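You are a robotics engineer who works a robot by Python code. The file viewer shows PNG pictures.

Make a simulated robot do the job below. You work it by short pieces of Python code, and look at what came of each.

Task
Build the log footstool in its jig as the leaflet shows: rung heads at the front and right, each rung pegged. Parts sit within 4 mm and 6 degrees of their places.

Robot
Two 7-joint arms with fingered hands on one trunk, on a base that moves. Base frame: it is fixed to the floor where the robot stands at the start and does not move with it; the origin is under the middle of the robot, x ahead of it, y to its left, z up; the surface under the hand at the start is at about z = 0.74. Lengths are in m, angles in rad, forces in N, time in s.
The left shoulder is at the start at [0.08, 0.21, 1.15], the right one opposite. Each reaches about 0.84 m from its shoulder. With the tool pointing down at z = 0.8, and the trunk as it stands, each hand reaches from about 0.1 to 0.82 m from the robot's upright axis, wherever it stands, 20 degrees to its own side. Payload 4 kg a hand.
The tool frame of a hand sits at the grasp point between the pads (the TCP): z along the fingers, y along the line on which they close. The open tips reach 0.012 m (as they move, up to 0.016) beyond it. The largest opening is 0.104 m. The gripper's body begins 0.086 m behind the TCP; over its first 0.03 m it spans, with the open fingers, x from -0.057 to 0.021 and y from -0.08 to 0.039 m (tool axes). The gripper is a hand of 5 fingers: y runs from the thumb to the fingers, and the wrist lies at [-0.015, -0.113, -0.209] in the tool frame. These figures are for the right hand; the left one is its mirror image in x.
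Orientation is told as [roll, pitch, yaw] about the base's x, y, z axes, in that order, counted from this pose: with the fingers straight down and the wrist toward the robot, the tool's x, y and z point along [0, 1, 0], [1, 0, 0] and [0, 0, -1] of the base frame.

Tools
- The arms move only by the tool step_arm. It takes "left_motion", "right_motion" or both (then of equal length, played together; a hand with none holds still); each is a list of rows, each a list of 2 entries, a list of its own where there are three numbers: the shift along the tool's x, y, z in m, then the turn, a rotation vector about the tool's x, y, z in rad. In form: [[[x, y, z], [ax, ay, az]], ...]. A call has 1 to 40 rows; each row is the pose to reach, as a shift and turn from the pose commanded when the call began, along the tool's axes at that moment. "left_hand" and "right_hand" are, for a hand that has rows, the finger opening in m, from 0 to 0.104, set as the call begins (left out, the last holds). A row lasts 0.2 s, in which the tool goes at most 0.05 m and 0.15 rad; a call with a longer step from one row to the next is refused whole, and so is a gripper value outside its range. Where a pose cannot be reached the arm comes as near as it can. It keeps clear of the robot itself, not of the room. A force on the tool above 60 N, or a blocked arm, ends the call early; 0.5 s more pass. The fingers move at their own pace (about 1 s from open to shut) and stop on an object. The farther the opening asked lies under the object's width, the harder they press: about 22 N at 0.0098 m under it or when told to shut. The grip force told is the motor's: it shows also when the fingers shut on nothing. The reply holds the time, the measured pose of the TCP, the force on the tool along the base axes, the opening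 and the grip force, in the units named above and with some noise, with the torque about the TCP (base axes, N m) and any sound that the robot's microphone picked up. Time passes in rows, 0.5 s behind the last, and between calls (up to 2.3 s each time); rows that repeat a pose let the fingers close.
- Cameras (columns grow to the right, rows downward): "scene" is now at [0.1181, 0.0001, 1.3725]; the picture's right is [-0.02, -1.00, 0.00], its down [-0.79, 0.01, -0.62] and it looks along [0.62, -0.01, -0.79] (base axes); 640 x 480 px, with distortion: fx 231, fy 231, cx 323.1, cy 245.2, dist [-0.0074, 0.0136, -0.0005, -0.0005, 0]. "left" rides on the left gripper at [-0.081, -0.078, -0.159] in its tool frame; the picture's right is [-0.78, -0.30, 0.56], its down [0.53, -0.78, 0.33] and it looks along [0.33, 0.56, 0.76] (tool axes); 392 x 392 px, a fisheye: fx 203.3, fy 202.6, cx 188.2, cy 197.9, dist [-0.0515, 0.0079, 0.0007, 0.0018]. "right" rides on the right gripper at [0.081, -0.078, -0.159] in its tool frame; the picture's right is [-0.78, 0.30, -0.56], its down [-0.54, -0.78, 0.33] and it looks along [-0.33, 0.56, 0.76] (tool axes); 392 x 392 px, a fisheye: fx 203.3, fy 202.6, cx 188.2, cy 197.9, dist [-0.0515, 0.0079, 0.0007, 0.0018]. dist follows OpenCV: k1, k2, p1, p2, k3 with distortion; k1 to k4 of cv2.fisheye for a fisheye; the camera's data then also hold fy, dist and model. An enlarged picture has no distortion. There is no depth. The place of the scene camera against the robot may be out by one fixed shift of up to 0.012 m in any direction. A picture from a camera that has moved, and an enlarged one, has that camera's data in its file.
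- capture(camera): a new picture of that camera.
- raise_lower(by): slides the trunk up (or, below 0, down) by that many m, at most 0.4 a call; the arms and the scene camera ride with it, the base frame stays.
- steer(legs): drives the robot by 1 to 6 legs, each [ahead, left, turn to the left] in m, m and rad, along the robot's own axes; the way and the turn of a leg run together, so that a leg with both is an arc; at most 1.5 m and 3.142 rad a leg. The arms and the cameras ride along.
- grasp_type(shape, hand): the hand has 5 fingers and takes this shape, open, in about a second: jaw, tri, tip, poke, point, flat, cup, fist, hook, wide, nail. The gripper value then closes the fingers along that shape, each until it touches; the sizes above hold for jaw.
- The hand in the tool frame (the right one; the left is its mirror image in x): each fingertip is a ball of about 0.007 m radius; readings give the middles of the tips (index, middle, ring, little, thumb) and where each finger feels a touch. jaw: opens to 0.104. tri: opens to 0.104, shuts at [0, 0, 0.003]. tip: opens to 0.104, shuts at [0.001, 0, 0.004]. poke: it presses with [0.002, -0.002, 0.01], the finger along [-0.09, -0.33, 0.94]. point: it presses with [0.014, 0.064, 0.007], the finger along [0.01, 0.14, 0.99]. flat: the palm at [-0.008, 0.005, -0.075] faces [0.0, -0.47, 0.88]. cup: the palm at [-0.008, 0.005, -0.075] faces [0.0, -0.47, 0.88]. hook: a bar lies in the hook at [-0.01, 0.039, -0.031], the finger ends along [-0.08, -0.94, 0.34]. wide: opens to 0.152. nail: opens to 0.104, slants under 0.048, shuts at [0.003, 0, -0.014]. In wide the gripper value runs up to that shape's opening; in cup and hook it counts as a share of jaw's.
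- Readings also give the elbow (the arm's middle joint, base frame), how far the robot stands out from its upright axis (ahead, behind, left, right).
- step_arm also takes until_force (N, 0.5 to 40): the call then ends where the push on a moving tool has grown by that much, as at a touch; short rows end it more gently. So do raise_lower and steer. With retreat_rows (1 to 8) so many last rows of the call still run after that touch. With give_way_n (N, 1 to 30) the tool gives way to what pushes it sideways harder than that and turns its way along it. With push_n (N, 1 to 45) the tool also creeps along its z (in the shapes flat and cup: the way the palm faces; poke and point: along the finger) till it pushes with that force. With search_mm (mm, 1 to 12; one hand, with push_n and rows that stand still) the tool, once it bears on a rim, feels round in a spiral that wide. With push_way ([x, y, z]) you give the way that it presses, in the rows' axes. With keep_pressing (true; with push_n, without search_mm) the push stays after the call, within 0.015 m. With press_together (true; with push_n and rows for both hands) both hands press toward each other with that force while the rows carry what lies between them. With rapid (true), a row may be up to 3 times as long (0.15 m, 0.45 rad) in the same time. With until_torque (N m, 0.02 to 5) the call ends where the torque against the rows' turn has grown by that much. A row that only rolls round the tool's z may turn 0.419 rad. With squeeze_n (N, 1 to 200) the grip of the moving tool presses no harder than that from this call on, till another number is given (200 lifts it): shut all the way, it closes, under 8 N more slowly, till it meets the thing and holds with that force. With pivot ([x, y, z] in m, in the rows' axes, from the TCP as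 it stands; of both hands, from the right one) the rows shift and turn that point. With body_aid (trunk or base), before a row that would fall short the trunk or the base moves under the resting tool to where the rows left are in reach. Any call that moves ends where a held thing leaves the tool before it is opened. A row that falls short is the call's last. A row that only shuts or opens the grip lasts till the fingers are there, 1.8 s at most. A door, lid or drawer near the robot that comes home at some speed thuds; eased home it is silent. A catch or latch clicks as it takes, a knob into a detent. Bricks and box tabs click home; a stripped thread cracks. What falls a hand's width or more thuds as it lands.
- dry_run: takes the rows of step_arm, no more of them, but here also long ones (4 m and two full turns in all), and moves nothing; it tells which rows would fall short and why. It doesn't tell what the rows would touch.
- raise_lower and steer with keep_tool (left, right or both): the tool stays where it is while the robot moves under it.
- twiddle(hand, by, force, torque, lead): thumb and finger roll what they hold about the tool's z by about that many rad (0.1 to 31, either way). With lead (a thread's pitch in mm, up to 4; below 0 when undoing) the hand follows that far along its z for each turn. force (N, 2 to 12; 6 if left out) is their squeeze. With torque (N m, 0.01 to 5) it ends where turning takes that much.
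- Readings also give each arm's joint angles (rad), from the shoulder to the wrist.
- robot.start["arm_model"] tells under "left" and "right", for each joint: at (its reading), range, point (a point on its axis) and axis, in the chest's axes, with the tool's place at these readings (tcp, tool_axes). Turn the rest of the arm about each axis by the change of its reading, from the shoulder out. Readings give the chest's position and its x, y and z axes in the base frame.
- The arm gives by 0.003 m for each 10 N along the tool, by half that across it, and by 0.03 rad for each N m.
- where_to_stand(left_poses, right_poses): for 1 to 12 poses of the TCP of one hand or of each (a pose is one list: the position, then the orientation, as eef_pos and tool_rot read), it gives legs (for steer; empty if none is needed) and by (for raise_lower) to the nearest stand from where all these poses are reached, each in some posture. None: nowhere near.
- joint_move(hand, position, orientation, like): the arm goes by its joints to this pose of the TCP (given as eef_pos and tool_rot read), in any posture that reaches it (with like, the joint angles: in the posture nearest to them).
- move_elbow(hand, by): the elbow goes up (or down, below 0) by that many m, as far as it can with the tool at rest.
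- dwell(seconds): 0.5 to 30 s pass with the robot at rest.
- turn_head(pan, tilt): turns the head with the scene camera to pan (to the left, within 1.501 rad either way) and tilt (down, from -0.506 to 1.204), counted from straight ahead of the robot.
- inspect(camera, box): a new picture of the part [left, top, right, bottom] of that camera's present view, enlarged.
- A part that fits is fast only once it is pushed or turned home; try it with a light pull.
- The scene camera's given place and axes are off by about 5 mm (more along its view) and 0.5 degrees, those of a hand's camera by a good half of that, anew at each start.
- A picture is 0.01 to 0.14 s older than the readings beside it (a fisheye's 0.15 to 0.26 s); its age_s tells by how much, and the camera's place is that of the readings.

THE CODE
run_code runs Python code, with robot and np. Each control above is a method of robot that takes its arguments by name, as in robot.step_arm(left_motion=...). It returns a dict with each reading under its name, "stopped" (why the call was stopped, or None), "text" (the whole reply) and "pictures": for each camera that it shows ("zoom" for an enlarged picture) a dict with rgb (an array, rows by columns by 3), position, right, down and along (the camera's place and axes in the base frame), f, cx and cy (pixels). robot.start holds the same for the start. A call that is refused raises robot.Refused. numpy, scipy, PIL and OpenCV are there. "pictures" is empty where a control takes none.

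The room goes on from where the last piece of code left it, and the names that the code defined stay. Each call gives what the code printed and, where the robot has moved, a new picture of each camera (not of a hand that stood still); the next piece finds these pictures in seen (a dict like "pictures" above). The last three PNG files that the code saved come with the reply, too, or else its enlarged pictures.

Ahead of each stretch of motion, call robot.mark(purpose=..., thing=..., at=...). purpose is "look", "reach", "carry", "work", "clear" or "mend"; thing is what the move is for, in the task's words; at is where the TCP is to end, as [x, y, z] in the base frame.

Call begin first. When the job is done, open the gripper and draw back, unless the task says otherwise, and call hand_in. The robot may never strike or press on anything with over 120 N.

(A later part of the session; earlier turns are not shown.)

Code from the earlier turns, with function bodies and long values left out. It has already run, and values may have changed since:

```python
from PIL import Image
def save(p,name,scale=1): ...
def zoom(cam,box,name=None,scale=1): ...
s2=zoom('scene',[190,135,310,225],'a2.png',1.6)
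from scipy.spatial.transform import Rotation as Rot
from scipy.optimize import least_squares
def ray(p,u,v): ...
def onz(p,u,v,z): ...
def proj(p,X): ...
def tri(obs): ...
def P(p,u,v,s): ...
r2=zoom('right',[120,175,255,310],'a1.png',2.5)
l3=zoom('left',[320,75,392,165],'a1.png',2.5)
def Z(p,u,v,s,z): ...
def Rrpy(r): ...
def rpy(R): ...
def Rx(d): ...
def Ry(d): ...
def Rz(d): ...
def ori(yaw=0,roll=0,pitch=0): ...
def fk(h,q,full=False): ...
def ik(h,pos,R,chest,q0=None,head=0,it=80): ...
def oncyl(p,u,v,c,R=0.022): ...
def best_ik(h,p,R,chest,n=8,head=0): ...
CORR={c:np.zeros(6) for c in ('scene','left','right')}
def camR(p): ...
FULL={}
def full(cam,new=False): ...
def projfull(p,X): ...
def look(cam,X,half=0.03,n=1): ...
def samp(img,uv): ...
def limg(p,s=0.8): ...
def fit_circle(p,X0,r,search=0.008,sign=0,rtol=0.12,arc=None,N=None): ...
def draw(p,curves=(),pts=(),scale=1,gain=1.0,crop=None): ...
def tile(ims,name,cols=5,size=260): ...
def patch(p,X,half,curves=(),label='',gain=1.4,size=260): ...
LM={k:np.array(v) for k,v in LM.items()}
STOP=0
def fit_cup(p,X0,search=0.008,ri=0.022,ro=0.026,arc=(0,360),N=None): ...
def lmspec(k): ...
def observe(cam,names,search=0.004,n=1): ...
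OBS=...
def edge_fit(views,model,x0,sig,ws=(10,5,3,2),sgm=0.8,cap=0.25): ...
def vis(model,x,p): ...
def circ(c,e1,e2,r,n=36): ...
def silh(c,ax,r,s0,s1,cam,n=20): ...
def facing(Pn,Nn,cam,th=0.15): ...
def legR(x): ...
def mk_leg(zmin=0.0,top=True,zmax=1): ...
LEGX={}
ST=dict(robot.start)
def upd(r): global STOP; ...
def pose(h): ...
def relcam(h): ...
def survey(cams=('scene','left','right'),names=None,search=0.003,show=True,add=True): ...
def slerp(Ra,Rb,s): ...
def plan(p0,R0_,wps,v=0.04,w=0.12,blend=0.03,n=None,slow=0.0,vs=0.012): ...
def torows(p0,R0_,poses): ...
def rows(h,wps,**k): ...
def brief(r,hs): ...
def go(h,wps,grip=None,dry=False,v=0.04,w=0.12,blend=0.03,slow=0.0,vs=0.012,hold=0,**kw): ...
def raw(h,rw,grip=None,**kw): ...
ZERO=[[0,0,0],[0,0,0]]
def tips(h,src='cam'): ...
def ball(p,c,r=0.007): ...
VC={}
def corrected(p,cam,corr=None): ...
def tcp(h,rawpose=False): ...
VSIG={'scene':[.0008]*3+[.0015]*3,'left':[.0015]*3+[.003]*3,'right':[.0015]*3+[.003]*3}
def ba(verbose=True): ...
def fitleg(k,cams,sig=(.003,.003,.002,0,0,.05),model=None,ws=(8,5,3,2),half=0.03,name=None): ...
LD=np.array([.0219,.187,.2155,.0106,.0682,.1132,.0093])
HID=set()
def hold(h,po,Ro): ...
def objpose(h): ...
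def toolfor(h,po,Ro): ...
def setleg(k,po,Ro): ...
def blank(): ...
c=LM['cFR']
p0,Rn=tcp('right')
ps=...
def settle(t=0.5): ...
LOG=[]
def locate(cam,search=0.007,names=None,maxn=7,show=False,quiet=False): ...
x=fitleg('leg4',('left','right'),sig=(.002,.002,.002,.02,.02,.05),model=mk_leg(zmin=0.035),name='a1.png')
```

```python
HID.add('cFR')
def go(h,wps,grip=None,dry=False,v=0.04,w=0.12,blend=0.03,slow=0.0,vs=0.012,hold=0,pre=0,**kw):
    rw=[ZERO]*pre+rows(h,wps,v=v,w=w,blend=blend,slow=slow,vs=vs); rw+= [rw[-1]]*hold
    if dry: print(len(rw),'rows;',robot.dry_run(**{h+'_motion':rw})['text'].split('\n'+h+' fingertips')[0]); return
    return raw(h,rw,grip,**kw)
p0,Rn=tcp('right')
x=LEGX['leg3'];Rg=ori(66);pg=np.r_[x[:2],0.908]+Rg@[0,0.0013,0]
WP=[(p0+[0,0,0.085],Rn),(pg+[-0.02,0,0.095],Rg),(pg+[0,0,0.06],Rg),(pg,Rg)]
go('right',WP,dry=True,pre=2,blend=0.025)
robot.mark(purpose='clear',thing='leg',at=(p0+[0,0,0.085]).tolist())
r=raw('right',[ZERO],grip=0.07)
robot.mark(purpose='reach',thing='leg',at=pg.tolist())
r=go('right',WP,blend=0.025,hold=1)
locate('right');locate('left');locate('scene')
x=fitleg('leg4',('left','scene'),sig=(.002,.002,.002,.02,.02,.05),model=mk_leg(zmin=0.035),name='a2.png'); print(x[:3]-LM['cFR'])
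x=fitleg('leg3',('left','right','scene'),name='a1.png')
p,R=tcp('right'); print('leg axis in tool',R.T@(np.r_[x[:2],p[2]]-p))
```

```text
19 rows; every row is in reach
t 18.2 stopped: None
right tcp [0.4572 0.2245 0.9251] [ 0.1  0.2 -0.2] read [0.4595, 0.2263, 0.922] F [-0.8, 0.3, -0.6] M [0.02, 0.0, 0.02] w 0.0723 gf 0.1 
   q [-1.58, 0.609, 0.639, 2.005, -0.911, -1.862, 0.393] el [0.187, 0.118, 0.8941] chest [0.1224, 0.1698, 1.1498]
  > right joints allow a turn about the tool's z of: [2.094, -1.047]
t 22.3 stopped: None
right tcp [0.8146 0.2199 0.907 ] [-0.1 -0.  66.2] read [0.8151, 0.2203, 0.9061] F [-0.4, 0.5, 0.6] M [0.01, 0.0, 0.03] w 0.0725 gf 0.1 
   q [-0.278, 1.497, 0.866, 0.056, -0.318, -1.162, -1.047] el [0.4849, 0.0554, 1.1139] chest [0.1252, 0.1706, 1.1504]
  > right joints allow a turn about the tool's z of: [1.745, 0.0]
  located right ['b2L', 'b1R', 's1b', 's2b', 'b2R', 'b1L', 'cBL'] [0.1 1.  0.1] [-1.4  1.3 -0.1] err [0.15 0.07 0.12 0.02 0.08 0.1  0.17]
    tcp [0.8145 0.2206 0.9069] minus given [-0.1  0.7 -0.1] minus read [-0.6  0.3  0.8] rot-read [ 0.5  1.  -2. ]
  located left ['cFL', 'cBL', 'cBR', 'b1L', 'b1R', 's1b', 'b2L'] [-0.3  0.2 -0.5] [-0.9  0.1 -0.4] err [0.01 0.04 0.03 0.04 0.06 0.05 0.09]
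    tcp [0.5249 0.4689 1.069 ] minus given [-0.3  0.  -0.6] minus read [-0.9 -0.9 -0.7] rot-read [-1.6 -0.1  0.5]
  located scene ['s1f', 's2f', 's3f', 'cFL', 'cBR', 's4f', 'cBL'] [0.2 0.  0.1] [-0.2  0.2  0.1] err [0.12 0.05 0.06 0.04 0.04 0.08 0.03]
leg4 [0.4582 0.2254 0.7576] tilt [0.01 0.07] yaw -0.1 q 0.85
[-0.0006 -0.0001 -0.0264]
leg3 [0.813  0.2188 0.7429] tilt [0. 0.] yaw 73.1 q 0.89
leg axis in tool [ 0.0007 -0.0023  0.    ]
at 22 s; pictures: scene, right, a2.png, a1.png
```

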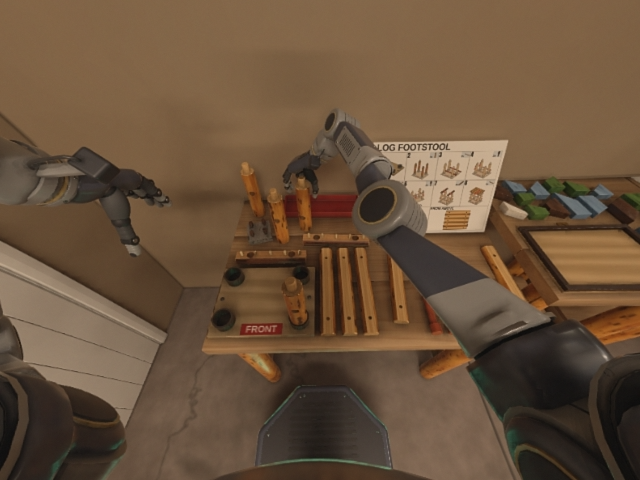

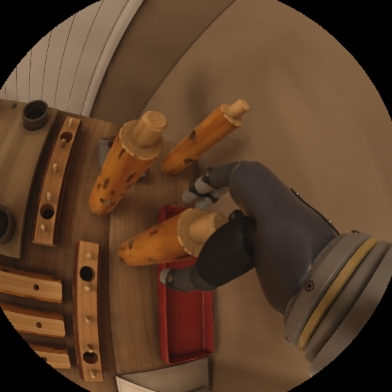

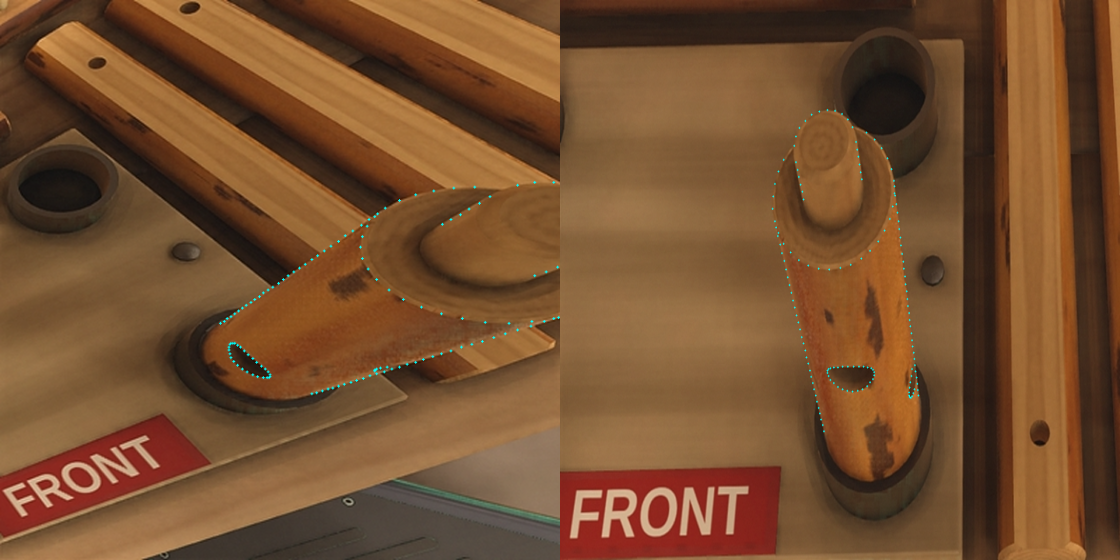

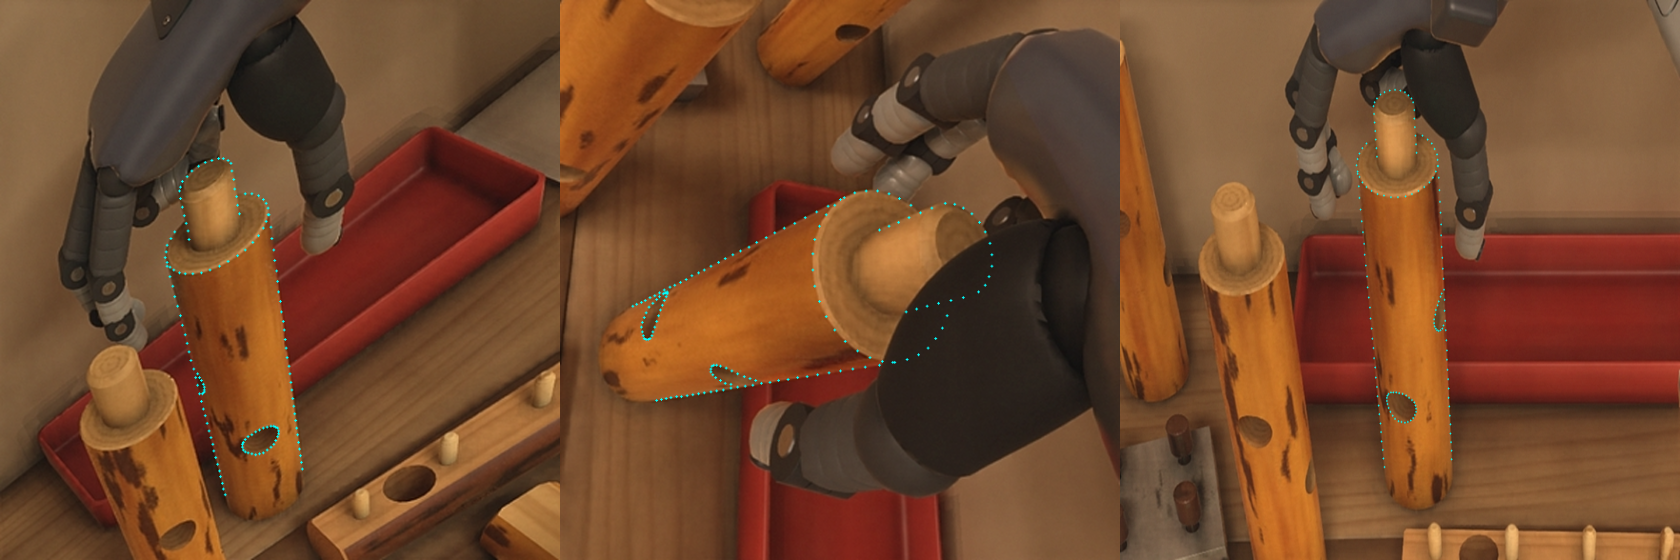

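```python
r=raw('right',[ZERO],grip=0.0)
locate('right',quiet=True)
x=fitleg('leg3',('scene','left','right'),sig=(.002,.002,.001,.02,.02,.05))
hold('right',x[:3],legR(x))
p0,Rn=tcp('right'); c=LM['cBR']; pt,Rt=toolfor('right',c+[0,0,0.010],np.eye(3))
WP=[(p0+[-0.004,0,0.07],Rn),(pt+[0.015,0,0.018],Rt),(pt,Rt)]
go('right',WP,dry=True)
robot.mark(purpose='carry',thing='leg',at=(pt-[0,0,0.036]).tolist())
r=go('right',WP,blend=0.025,hold=2)
HID.add('cBR')
locate('right');locate('left')
setleg('leg3',*objpose('right')); print(LEGX['leg3'][:3]-c)
x=fitleg('leg3',('left','right'),sig=(.002,.002,.001,.02,.02,.05),name='a1.png')
print(x[:3]-c)
```

```text
t 24.2 stopped: None
right tcp [0.8146 0.2202 0.9073] [-0.1 -0.1 66.2] read [0.815, 0.2207, 0.9064] F [0.1, -0.5, 0.1] M [-0.02, 0.0, 0.02] w 0.0377 gf 15.9 
   q [-0.279, 1.497, 0.866, 0.056, -0.318, -1.162, -1.047] el [0.4849, 0.0554, 1.1139] chest [0.1252, 0.1706, 1.1504]
  > right_touch: [[0.007, 0.0174, 0.004], -, -, -, [-0.0002, -0.0259, 0.0033]]
  > right joints allow a turn about the tool's z of: [1.745, 0.0]
leg3 [0.8131 0.2188 0.743 ] tilt [ 0.4  -0.13] yaw 73.0 q 0.75
16 rows; every row is in reach
t 28.1 stopped: None
right tcp [0.5927 0.2237 0.9582] [-0.1  0.9 -6.8] read [0.5949, 0.2242, 0.9563] F [0.2, 0.8, -1.2] M [-0.01, 0.01, 0.03] w 0.0332 gf 22.0 
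   q [-1.302, 0.99, 0.796, 1.627, -1.028, -1.62, 0.227] el [0.2509, 0.1957, 0.9764] chest [0.1243, 0.17, 1.1509]
  > right_touch: [[0.0063, 0.0188, 0.0034], [-0.0083, 0.0183, 0.0039], -, -, [0.0007, -0.0229, 0.003]]
  > right joints allow a turn about the tool's z of: [1.745, -3.142]
  located right ['cBL', 'b1R', 'b1L', 's1f', 's2f', 'b2L', 's3f'] [-0.6 -1.  -1.1] [ 2.  -1.9  0.1] err [0.04 0.01 0.04 0.08 0.08 0.07 0.05]
    tcp [0.5924 0.223  0.957 ] minus given [-0.3 -0.7 -1.1] minus read [-2.5 -1.2  0.7] rot-read [ 0.3 -2.5  0.5]
  located left ['cFL', 'cBL', 'b1L', 'b1R', 'b2L'] [-1.3 -0.6 -0.4] [ 0.8 -1.6 -0.5] err [0.01 0.04 0.09 0.1  0.04]
    tcp [0.5244 0.4685 1.0692] minus given [-1.  -0.6 -0.2] minus read [-1.5 -1.5 -0.4] rot-read [ 0.  -1.6  0.4]
[-0.0023 -0.0011  0.0097]
leg3 [0.589  0.2239 0.7948] tilt [-0.21  0.55] yaw -2.1 q 0.71
[-0.0018 -0.0015  0.0108]
at 28 s; pictures: scene, right, a1.png
```

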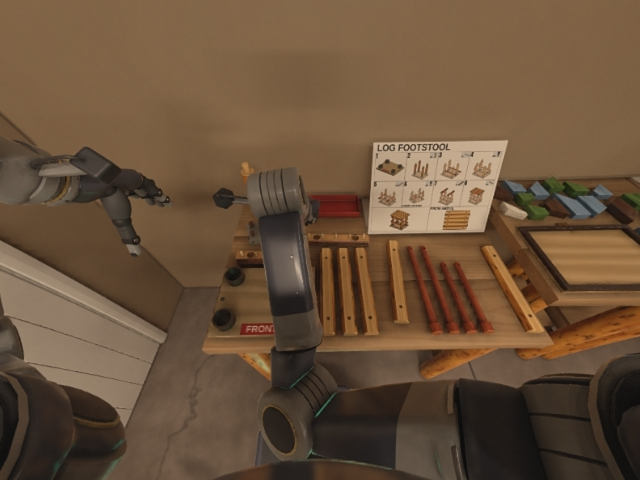

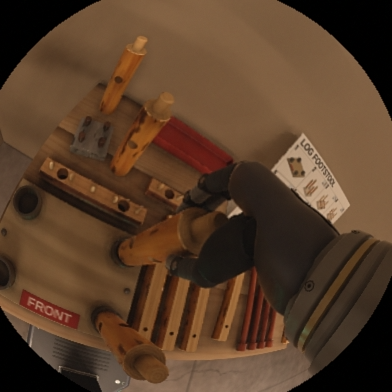

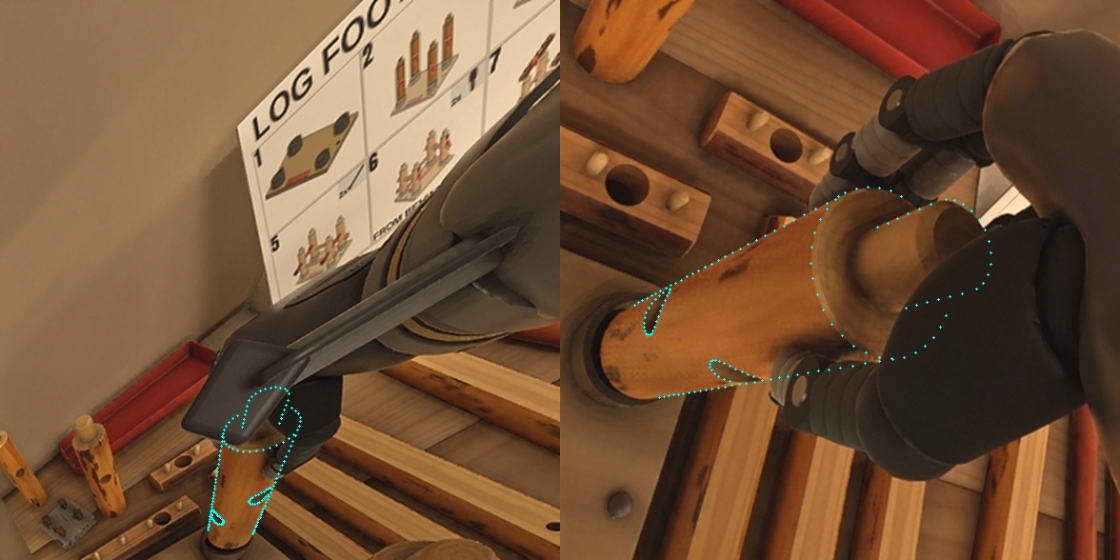

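```python
def fitleg2(k,cams,sig=(.002,.002,.001,.02,.02,.05),zmin=0.01,ws=(6,4,2),name=None,top=()):
    x0=LEGX[k].copy(); x0[6:]=LD; ax=legR(x0)[:,2]; model=mk_leg(zmin=zmin)
    vs=[look(cam,x0[:3]+ax*0.075,0.05) for cam in cams]+[look(cam,[x0[:3],x0[:3]+.2*ax],0.025) for cam in top]; vs=[v for v in vs if v is not None]
    x,q=edge_fit(vs,model,x0,list(sig)+[0]*7,ws=ws); LEGX[k]=x
    print(k,x[:3],'tilt',np.degrees(x[3:5]).round(2),'yaw',np.degrees(x[5]).round(1),'q',q)
    if name: tile([draw(p,[vis(model,x,p)],scale=1.5,gain=1.3) for p in vs],name,len(vs),520)
    return x
x=fitleg2('leg3',('left','right'),top=('right',),name='a1.png'); print(x[:3]-c)
def seat_leg(h,k,c):
    x=LEGX[k]; hold(h,x[:3],legR(x)); p0,Rn=tcp(h)
    ps=[toolfor(h,c+[0,0,dz],np.eye(3)) for dz in (0.008,0.005,0.002,-0.002,-0.006,-0.011,-0.016,-0.020,-0.023,-0.0255,-0.028,-0.030,-0.032)]
    return raw(h,torows(p0,Rn,ps),until_force=8)
assert np.linalg.norm((x[:3]-c)[:2])<0.004
r=seat_leg('right','leg3',c)
print('expected base dz',(objpose('right')[0]-c))
```

```text
leg3 [0.5887 0.2237 0.794 ] tilt [-0.13  0.71] yaw -2.2 q 0.73
[-0.0021 -0.0017  0.01  ]
t 31.4 stopped: stopped in row 13 (right hand): the force on the tool changed by as much as was asked; the commanded pose now lies on the row's line, as far along as the tool got
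right tcp [0.592  0.2266 0.9217] [ 0.4  0.1 -4.7] read [0.594, 0.2275, 0.9206] F [-1.7, -0.3, -0.2] M [0.02, -0.01, -0.01] w 0.0334 gf 21.9 
   q [-1.328, 0.885, 0.833, 1.639, -0.942, -1.545, 0.258] el [0.2415, 0.1794, 0.9523] chest [0.1241, 0.1698, 1.1509]
  > right_touch: [[0.007, 0.0193, 0.0031], [-0.008, 0.0177, 0.004], -, -, [0.0003, -0.0234, 0.0034]]
  > right joints allow a turn about the tool's z of: [2.094, -3.316]
  > stopped in row 13 (right hand): the force on the tool changed by as much as was asked; the commanded pose now lies on the row's line, as far along as the tool got
expected base dz [-0.0004  0.0026 -0.0254]
at 31 s; pictures: scene, right, a1.png
```

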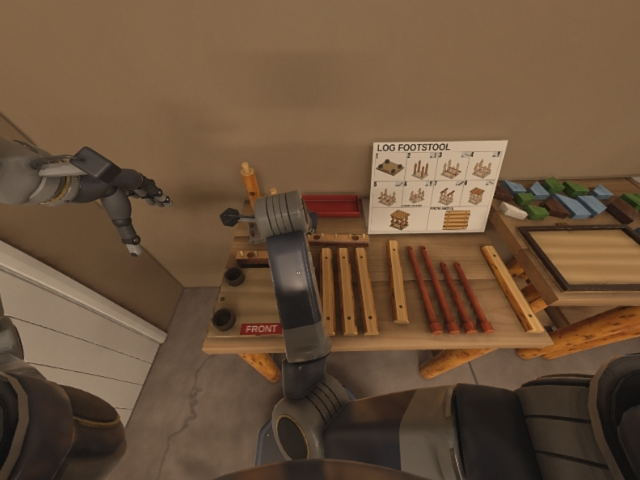

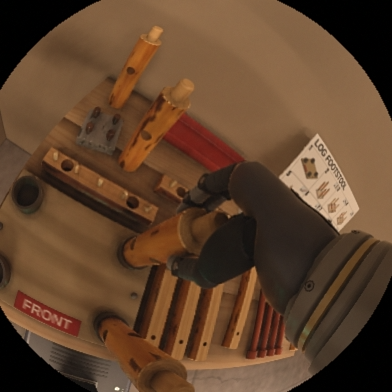

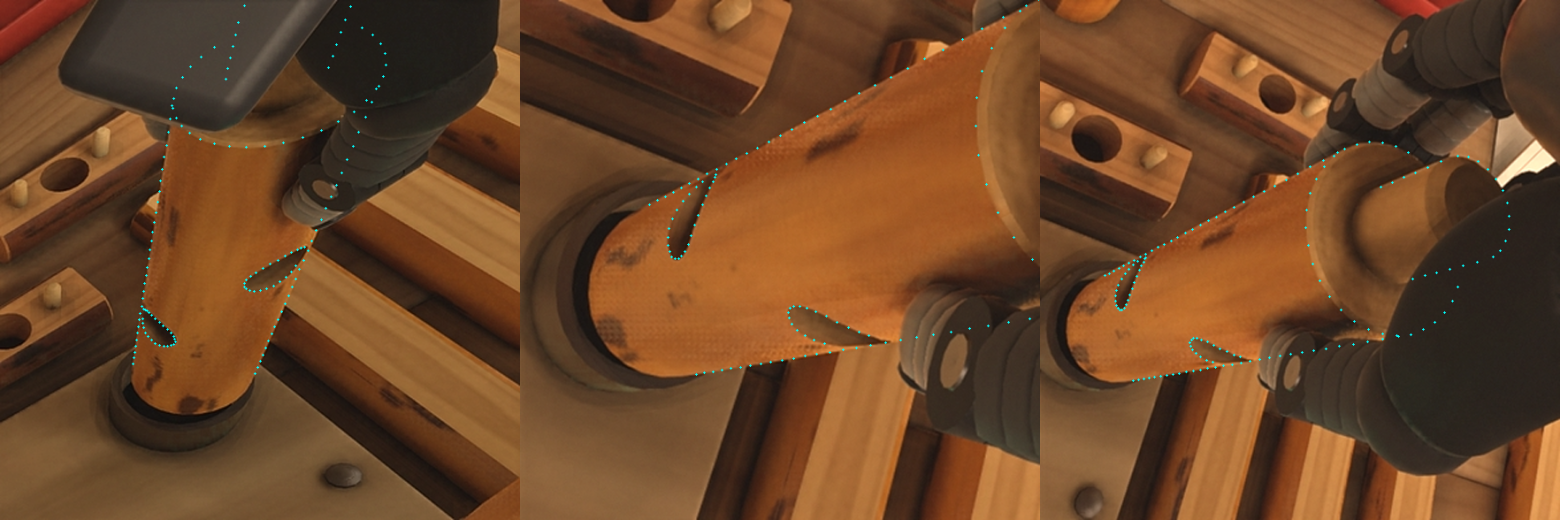

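```python
locate('right');locate('left',quiet=True);locate('scene',quiet=True)
LEGX['leg3'][:6]=np.r_[c+[0,0,-0.0264],0,0,0]
x=fitleg2('leg3',('left','right'),top=('right',),zmin=0.035); print(x[:3]-c)
def rungR(x): return Rot.from_euler('ZYX',[x[3],x[4],x[5]]).as_matrix()
def mk_rung(smin=-1,smax=1,head=True,hole=True):
  def m(x,cam):
    # x: shoulder of the head xyz, yaw, pitch, roll, L (shoulder to tip), r, Rh, Lh, hole at, hole r
    b=x[:3];ex,ey,ez=rungR(x).T;L,r,Rh,Lh,sh,rh=x[6:12];out=[]
    out.append(silh(b,ex,r,0.012,L-0.006,cam,50))
    s=silh(b,ex,Rh,-Lh+0.002,-0.002,cam,6);out.append((s[0],s[1],s[2]*head))
    for s0,sg in ((0,1),(-Lh,-1)):
        Pn,T,D=circ(b+s0*ex,ey,ez,Rh,28); seen_=(cam-b-s0*ex)@ex*sg>0
        out.append((Pn,T,np.maximum(facing(Pn,D,cam,0.1),1.0*(seen_ and sg<0))*head))
    Pn,T,D=circ(b+(L-0.004)*ex,ey,ez,r,16); out.append((Pn,T,facing(Pn,D,cam,0.1)*0))
    a=np.linspace(0,2*np.pi,24,endpoint=False)
    f=lambda a:b+np.outer(sh+rh*np.cos(a),ex)+np.outer(rh*np.sin(a),ey)+np.outer(np.sqrt(r*r-(rh*np.sin(a))**2),ez)
    Pn=f(a);T=(f(a+1e-3)-Pn)/1e-3/rh;Nn=Pn-b;Nn=(Nn-np.outer(Nn@ex,ex))/r; out.append((Pn,T,facing(Pn,Nn,cam,0.15)*1.5*hole))
    Pn,T,Wm=[np.concatenate([o[i] for o in out]) for i in range(3)]; s=(Pn-b)@ex
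    return Pn,T,Wm*(s>smin)*(s<smax)
  return m
RUNG={'r1':[.4385,-.1375,.755,0,.02,0,.271,.0088,.014,.022,.262,.0033],'r2':[.4385,-.184,.755,0,.02,0,.271,.0088,.014,.022,.262,.0033],
      'r3':[.4385,-.230,.755,0,.025,0,.203,.0088,.014,.022,.194,.0033],'r4':[.4385,-.276,.755,0,.025,0,.203,.0088,.014,.022,.194,.0033]}
m=mk_rung(); ims=[]
for cam in ('scene','right','left'):
    p=look(cam,[[.42,-.12,.755],[.71,-.12,.755],[.42,-.29,.755],[.66,-.29,.755]],0.01)
    if p is not None: ims.append(draw(p,[vis(m,np.array(v),p) for v in RUNG.values()],scale=2,gain=1.3))
tile(ims,'a1.png',len(ims),640)
```

```text
located right ['cBL', 'b1R', 'b1L', 's1f', 's2f', 's3f', 's4f'] [ 1.4  0.8 -1.3] [-0.8  0.  -1.4] err [0.04 0.06 0.08 0.02 0.04 0.06 0.03]
    tcp [0.5933 0.2272 0.9205] minus given [ 1.3  0.6 -1.3] minus read [-0.7 -0.3 -0.1] rot-read [ 0.8  0.7 -2.5]
leg3 [0.5907 0.226  0.7587] tilt [-0.64  0.14] yaw 1.2 q 0.7
[-0.0001  0.0007 -0.0253]
at 31 s; pictures: a1.png
```

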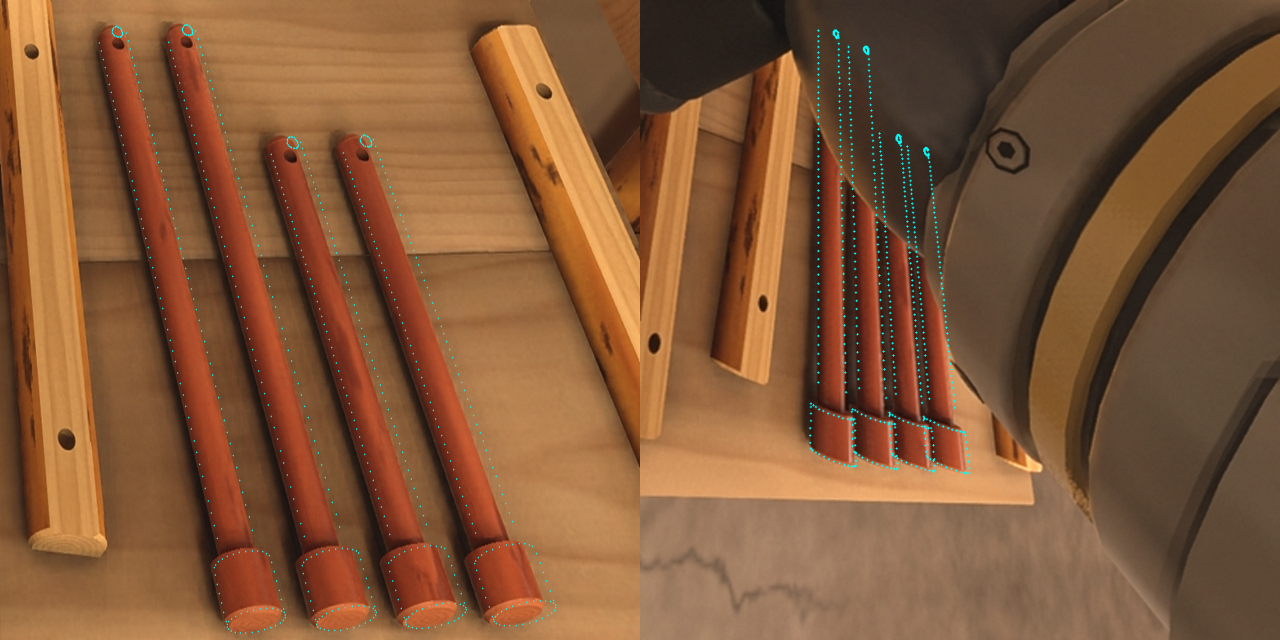

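```python
def old(p,cam,stop):
    c=CORR[cam]+VC[(cam,stop)]; R=camR(p); q=dict(p); q['cam']=cam
    q['position']=p['position']+R@c[:3]; q['right'],q['down'],q['along']=(R@Rot.from_rotvec(c[3:]).as_matrix()).T
    return q
r2o=old(r2,'right',0); l3o=old(l3,'left',0)
ims=[]
for k,(y,L) in {'r1':(-.1365,.27),'r2':(-.1825,.27),'r3':(-.228,.202),'r4':(-.273,.202)}.items():
    x0=np.array([.440,y,.754,0,.02,0,L,.0088,.014,.022,L-.012,.0033])
    vs=[look('scene',[[.42,y,.755],[.44+L,y,.75]],0.01),r2o,l3o]
    x,q=edge_fit(vs,m,x0,[.003,.003,.003,.02,.01,.1,0,.001,.001,.002,.006,.0006],ws=(10,6,3,2))
    RUNG[k]=x; print(k,x[:3],np.degrees(x[3:6]).round(1),x[6:],q)
ims=[draw(p,[vis(m,v,p) for v in RUNG.values()],scale=2,gain=1.3) for p in (look('scene',[[.42,-.12,.755],[.71,-.12,.755],[.42,-.29,.755],[.66,-.29,.755]],0.01),r2o,l3o)]
tile(ims,'a1.png',3,640)
p=look('scene',[.70,-.16,.755],0.03,n=3); Image.fromarray(draw(p,[vis(m,v,p) for v in RUNG.values()],scale=1.5,gain=1.4)).save('a2.png')
```

```text
r1 [ 0.4396 -0.1358  0.7554] [-0.   1.2  0.4] [0.27   0.0089 0.0139 0.022  0.2531 0.0036] 0.86
code30:17: RuntimeWarning: invalid value encountered in sqrt
  f=lambda a:b+np.outer(sh+rh*np.cos(a),ex)+np.outer(rh*np.sin(a),ey)+np.outer(np.sqrt(r*r-(rh*np.sin(a))**2),ez)
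r2 [ 0.4394 -0.1806  0.7556] [-0.2  1.6 23.1] [0.27   0.0089 0.0139 0.0221 0.2569 0.0001] 0.81
r3 [ 0.4401 -0.2261  0.7545] [ 0.5  0.7 27.8] [0.202  0.0089 0.0139 0.0219 0.1892 0.0038] 0.73
r4 [ 0.4392 -0.27    0.7558] [-0.5  2.1 -5.4] [0.202  0.0089 0.0138 0.0221 0.1907 0.0077] 0.68
at 31 s; pictures: a1.png, a2.png
```

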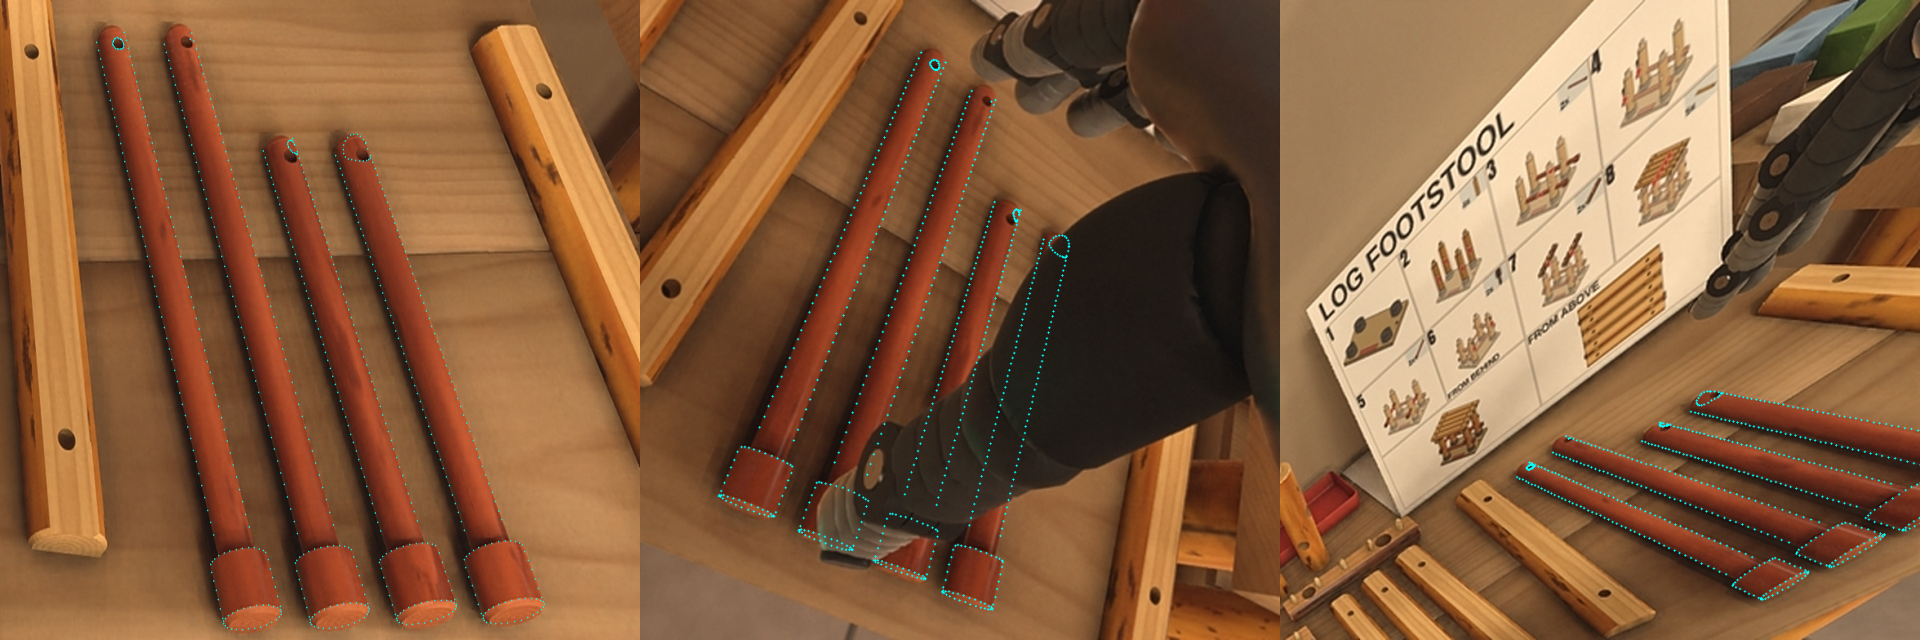

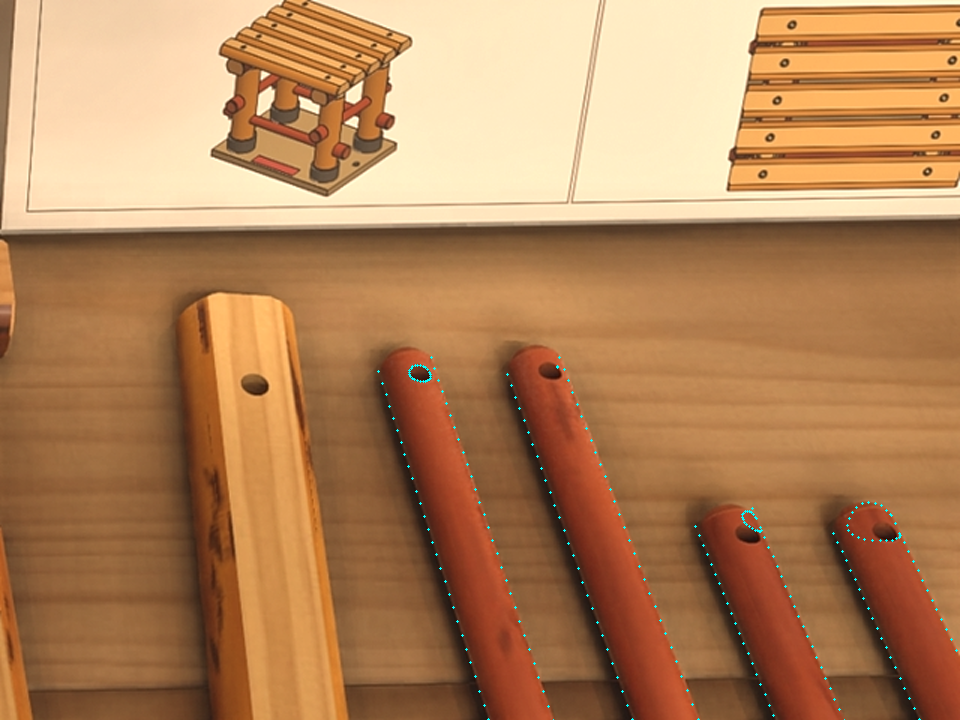

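```python
for k,L in (('r1',.272),('r2',.272),('r3',.204),('r4',.204)):
    x=RUNG[k]; x[3]=0; x[4]=np.arcsin(.005/(L-.004)); x[5]=0; x[2]=0.7552; x[6:]=[L,.009,.014,.022,L-.019,.0036]
for k in ('leg1','leg2'):
    LEGX[k][2]=0.743; LEGX[k][:2]+=[-0.002,-0.001]
    fitleg(k,('left','right'),sig=(.003,.003,.0005,0,0,.05),name='a1.png' if k=='leg1' else 'a2.png')
def rung_grasp(k,lean=15,roll=8):
    x=RUNG[k]; Ro=rungR(x); cH=x[:3]+Ro@[-0.011,0,0]
    R=Rz(np.degrees(x[3]))@Rx(-roll)@ori(-90,lean)
    return cH-R@[0,-0.0008,0.0035],R
pg_r,Rg_r=rung_grasp('r1'); print(pg_r,Rg_r)
p0,Rn=tcp('right')
WPR=[(p0+[0,0,0.085],Rn),(np.array([0.55,0.08,1.0]),slerp(Rn,Rg_r,0.35)),(pg_r+[0,0,0.09],Rg_r)]
go('right',WPR+[(pg_r,Rg_r)],dry=True)
x=LEGX['leg1'];Rg=ori(np.degrees(x[5]));pg=np.r_[x[:2],0.908]+Rg@[0,0.0013,0]
WPL=[(pg+[-0.03,0,0.10],Rg),(pg+[0,0,0.06],Rg),(pg,Rg)]
go('left',WPL,dry=True)
sc=full('scene'); print('wall/table edge',Z(old(s2,'scene',0),188,407,1.6,.7414),Z(old(s2,'scene',0),430,405,1.6,.7414))
```

```text
leg1 [0.8907 0.401  0.7426] tilt [0. 0.] yaw 4.5 q 0.86
leg2 [0.7563 0.2968 0.7434] tilt [0. 0.] yaw -8.3 q 0.83
[ 0.4277 -0.1361  0.7589] [[ 0.9659  0.      0.2588]
 [ 0.036  -0.9903 -0.1344]
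 [ 0.2563  0.1392 -0.9565]]
19 rows; every row is in reach
14 rows; every row is in reach
wall/table edge [0.9673 0.4734 0.7414] [0.966  0.3478 0.7414]
at 31 s; pictures: scene, a1.png, a2.png
```

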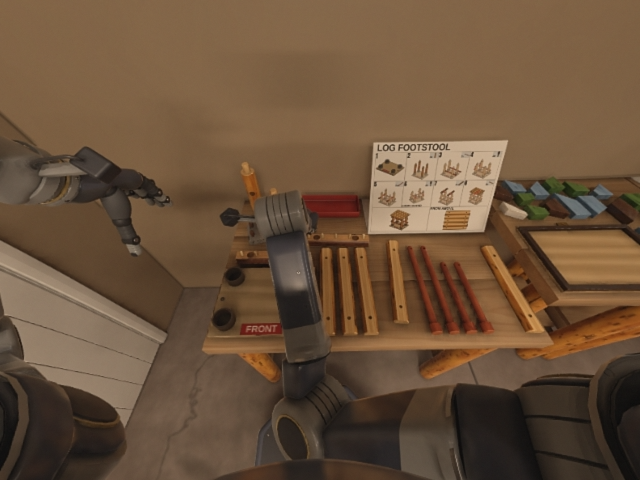

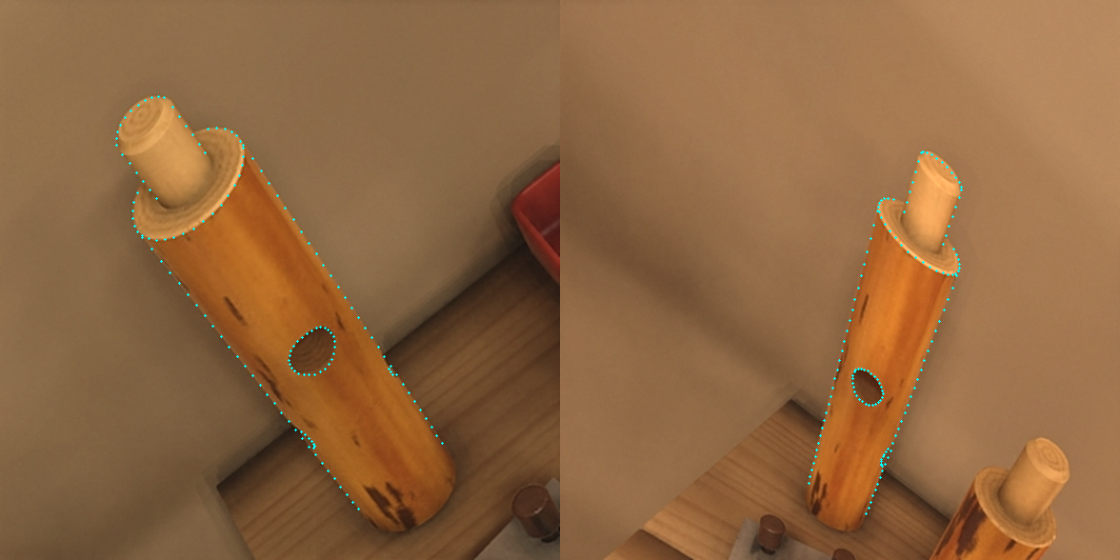

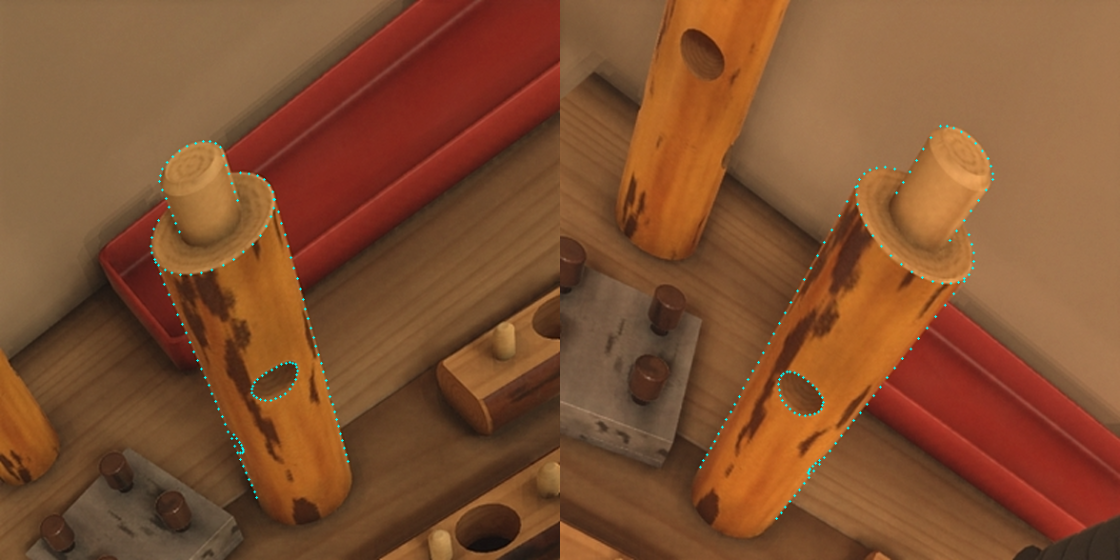

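```python
def go2(wl,wr,gl=None,gr=None,hold=1,dry=False,kl={},kr={},prel=0,prer=0):
    pl,Rl=tcp('left');pr,Rr_=tcp('right')
    a=plan(pl,Rl,wl,**kl);b=plan(pr,Rr_,wr,**kr);n=max(len(a)+prel,len(b)+prer)
    A=[ZERO]*prel+torows(pl,Rl,plan(pl,Rl,wl,n=n-prel,**kl));B=[ZERO]*prer+torows(pr,Rr_,plan(pr,Rr_,wr,n=n-prer,**kr));A+=[A[-1]]*hold;B+=[B[-1]]*hold
    if dry: print(n,'rows',[l for l in robot.dry_run(left_motion=A,right_motion=B)['text'].split('\n') if 'fingertips' not in l]);return
    kw={}
    if gl is not None:kw['left_hand']=gl
    if gr is not None:kw['right_hand']=gr
    r=upd(robot.step_arm(left_motion=A,right_motion=B,**kw)); brief(r,['left','right']); return r
x=LEGX['leg2'];Rg=ori(np.degrees(x[5]));pg=np.r_[x[:2],0.908]+Rg@[0,0.0013,0]
WPL=[(pg+[-0.025,0.01,0.105],Rg),(pg+[0,0,0.06],Rg),(pg,Rg)]
go2(WPL,WPR,dry=True,kl=dict(blend=0.025),kr=dict(blend=0.025))
robot.mark(purpose='clear',thing='leg',at=(tcp('right')[0]+[0,0,0.085]).tolist())
r=raw('right',[ZERO],grip=0.07)
robot.mark(purpose='reach',thing='leg',at=pg.tolist())
r=upd(robot.grasp_type(shape='tri',hand='left'))
r=go2(WPL,WPR,gl=0.07,kl=dict(blend=0.025),kr=dict(blend=0.025))
locate('left');locate('right');locate('scene',quiet=True)
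x=fitleg('leg2',('left','scene'),sig=(.002,.002,.0005,0,0,.03),name='a1.png')
p,R=tcp('left'); print('leg axis in tool',R.T@(np.r_[x[:2],p[2]]-p), r['left_fingertips'])
```

```text
17 rows ['every row is in reach']
t 32.9 stopped: None
right tcp [0.5922 0.2264 0.9201] [ 0.3  0.  -4.8] read [0.5932, 0.2276, 0.9199] F [-0.1, 0.3, 0.2] M [-0.01, 0.02, 0.01] w 0.0704 gf 0.1 
   q [-1.33, 0.881, 0.833, 1.639, -0.942, -1.543, 0.26] el [0.2386, 0.1785, 0.9502] chest [0.1241, 0.1698, 1.151]
  > right joints allow a turn about the tool's z of: [2.094, -3.316]
t 39.2 stopped: None
left tcp [0.7551 0.2955 0.9077] [-0.  -0.  -8.3] read [0.7548, 0.2951, 0.9076] F [-0.3, 0.9, 0.7] M [-0.02, -0.01, 0.01] w 0.0702 gf 0.1 
   q [0.517, 1.25, -1.267, 1.337, 0.819, -1.236, 0.611] el [0.4369, 0.5368, 1.049] chest [0.1239, 0.1689, 1.1492]
right tcp [ 0.4289 -0.1353  0.8512] [ 14.8  -8.2 -89.6] read [0.4298, -0.135, 0.8491] F [-0.9, -0.5, -0.1] M [0.01, 0.04, -0.02] w 0.0699 gf 0.2 
   q [-1.674, 1.091, 2.093, 2.32, -1.358, -0.864, 1.037] el [0.1576, 0.226, 1.0187] chest [0.1239, 0.1689, 1.1492]
  > left joints allow a turn about the tool's z of: [1.571, -1.92]
  > right joints allow a turn about the tool's z of: [4.363, -0.175]
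  located left ['b1R', 'b2L', 's1b', 's2b', 'b1L', 'b2R', 'cBL'] [ 1.1 -0.5 -0.3] [-0.3  0.8  1.9] err [0.04 0.   0.03 0.05 0.03 0.02 0.04]
    tcp [0.7559 0.2952 0.9074] minus given [ 0.8 -0.3 -0.3] minus read [ 1.1  0.1 -0.2] rot-read [-0.6 -0.3  0.5]
  located right ['s4f', 's3f', 's5f', 's5b'] [-0.7 -0.7 -0.7] [ 1.8  0.6 -0.4] err [0.04 0.03 0.01 0.01]
    tcp [ 0.4281 -0.1357  0.8503] minus given [-0.8 -0.4 -0.8] minus read [-1.7 -0.7  1.2] rot-read [ 0.8 -0.1 -1.9]
leg2 [0.7568 0.2968 0.7428] tilt [0. 0.] yaw -8.1 q 0.76
leg axis in tool [ 0.0017  0.0007 -0.    ] [[-0.0085, 0.0417, 0.0039], [0.0087, 0.0422, 0.0041], [0.0251, -0.0064, -0.0555], [0.0362, -0.0074, -0.0619], [-0.0004, -0.0437, 0.003]]
at 39 s; pictures: scene, right, left, a1.png
```

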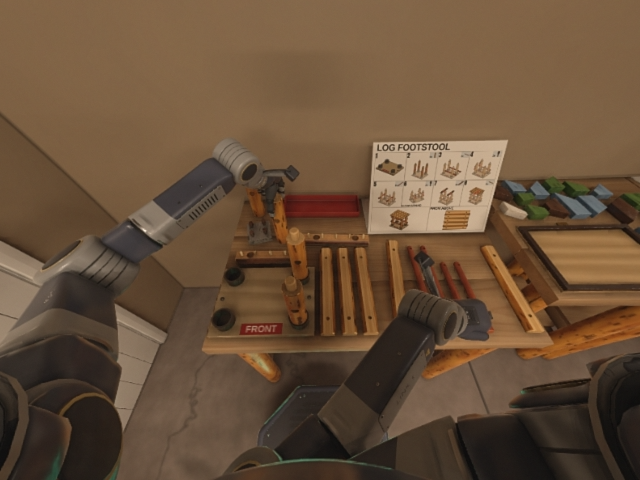

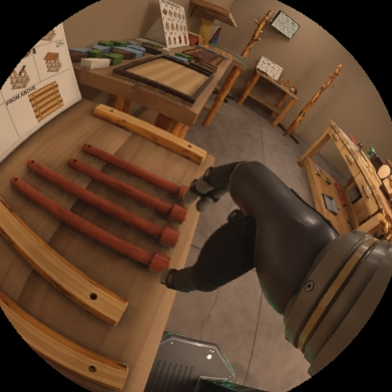

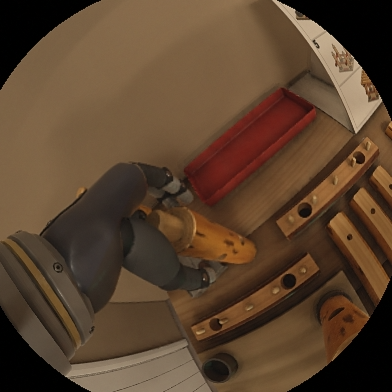

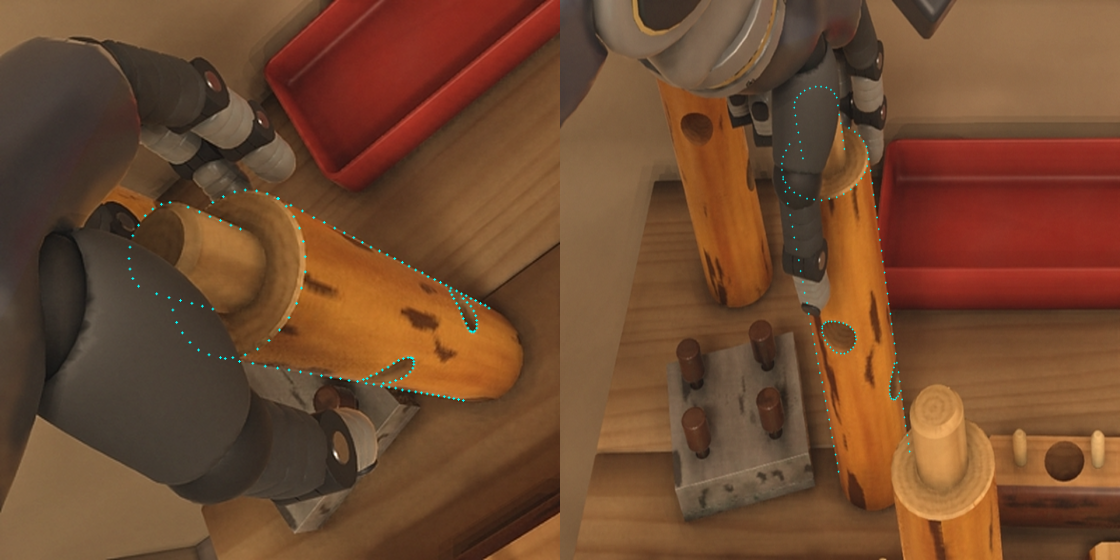

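```python
def close_on(h,dtool,n=6,**kw):
    return raw(h,[[list(map(float,dtool)),[0,0,0]]]*n,grip=0.0,**kw)
r=close_on('left',[0.0015,0.0018,0])
locate('left',quiet=True)
x=fitleg('leg2',('scene','left'),sig=(.001,.001,.001,.02,.02,.05))
hold('left',x[:3],legR(x))
p0,Rn=tcp('left'); c=LM['cFL']; pt,Rt=toolfor('left',c+[0,0,0.010],np.eye(3))
WP=[(p0+[0,0,0.075],Rn),(pt+[0.09,-0.055,0.028],Rt),(pt+[0.008,-0.004,0.016],Rt),(pt,Rt)]
go('left',WP,dry=True)
robot.mark(purpose='carry',thing='leg',at=(pt-[0,0,0.036]).tolist())
r=go('left',WP,blend=0.025,hold=2)
HID.add('cFL')
locate('left');locate('scene',quiet=True)
setleg('leg2',*objpose('left')); print(LEGX['leg2'][:3]-c)
x=fitleg2('leg2',('left','scene'),top=('left',),name='a1.png')
print(x[:3]-c)
```

```text
t 40.9 stopped: None
left tcp [0.7574 0.2968 0.9079] [-0.   0.1 -8.1] read [0.758, 0.2974, 0.9074] F [0.1, 0.0, 0.1] M [-0.01, 0.0, -0.02] w 0.0375 gf 21.9 
   q [0.515, 1.253, -1.265, 1.326, 0.822, -1.232, 0.606] el [0.4401, 0.5359, 1.0518] chest [0.124, 0.1688, 1.1492]
  > left_touch: [[-0.0075, 0.0181, 0.0038], [0.006, 0.018, 0.0038], -, -, [0.0003, -0.0239, 0.003]]
  > left joints allow a turn about the tool's z of: [1.571, -1.92]
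leg2 [0.757  0.2969 0.7423] tilt [-0.2  -0.63] yaw -8.9 q 0.74
13 rows; every row is in reach
t 44.1 stopped: None
left tcp [0.4598 0.4269 0.9599] [-0.   0.7  0.5] read [0.4605, 0.4288, 0.9607] F [1.0, 0.3, -1.7] M [0.02, -0.02, -0.03] w 0.032 gf 21.9 
   q [1.499, 1.066, -1.208, 2.466, 1.025, -1.714, 0.675] el [0.2004, 0.6349, 0.9994] chest [0.1236, 0.1715, 1.1509]
  > left_touch: [[-0.0069, 0.019, 0.0037], [0.0078, 0.019, 0.0043], -, -, [0.0003, -0.0234, 0.003]]
  > left joints allow a turn about the tool's z of: [3.316, -1.047]
  located left ['cBL', 's1f', 's2f', 'b1L', 'b1R', 's2b', 's3b'] [1.1 1.  1.4] [ 0.7 -0.2 -0.2] err [0.05 0.01 0.01 0.04 0.05 0.08 0.05]
    tcp [0.461  0.4279 0.9613] minus given [1.2 1.1 1.4] minus read [ 0.5 -0.9  0.6] rot-read [-0.5  1.6  1. ]
[-0.0002  0.0041  0.011 ]
leg2 [0.4577 0.4283 0.7945] tilt [-0.43  0.75] yaw 1.2 q 0.75
[-0.0012  0.003   0.0105]
at 44 s; pictures: scene, left, a1.png
```

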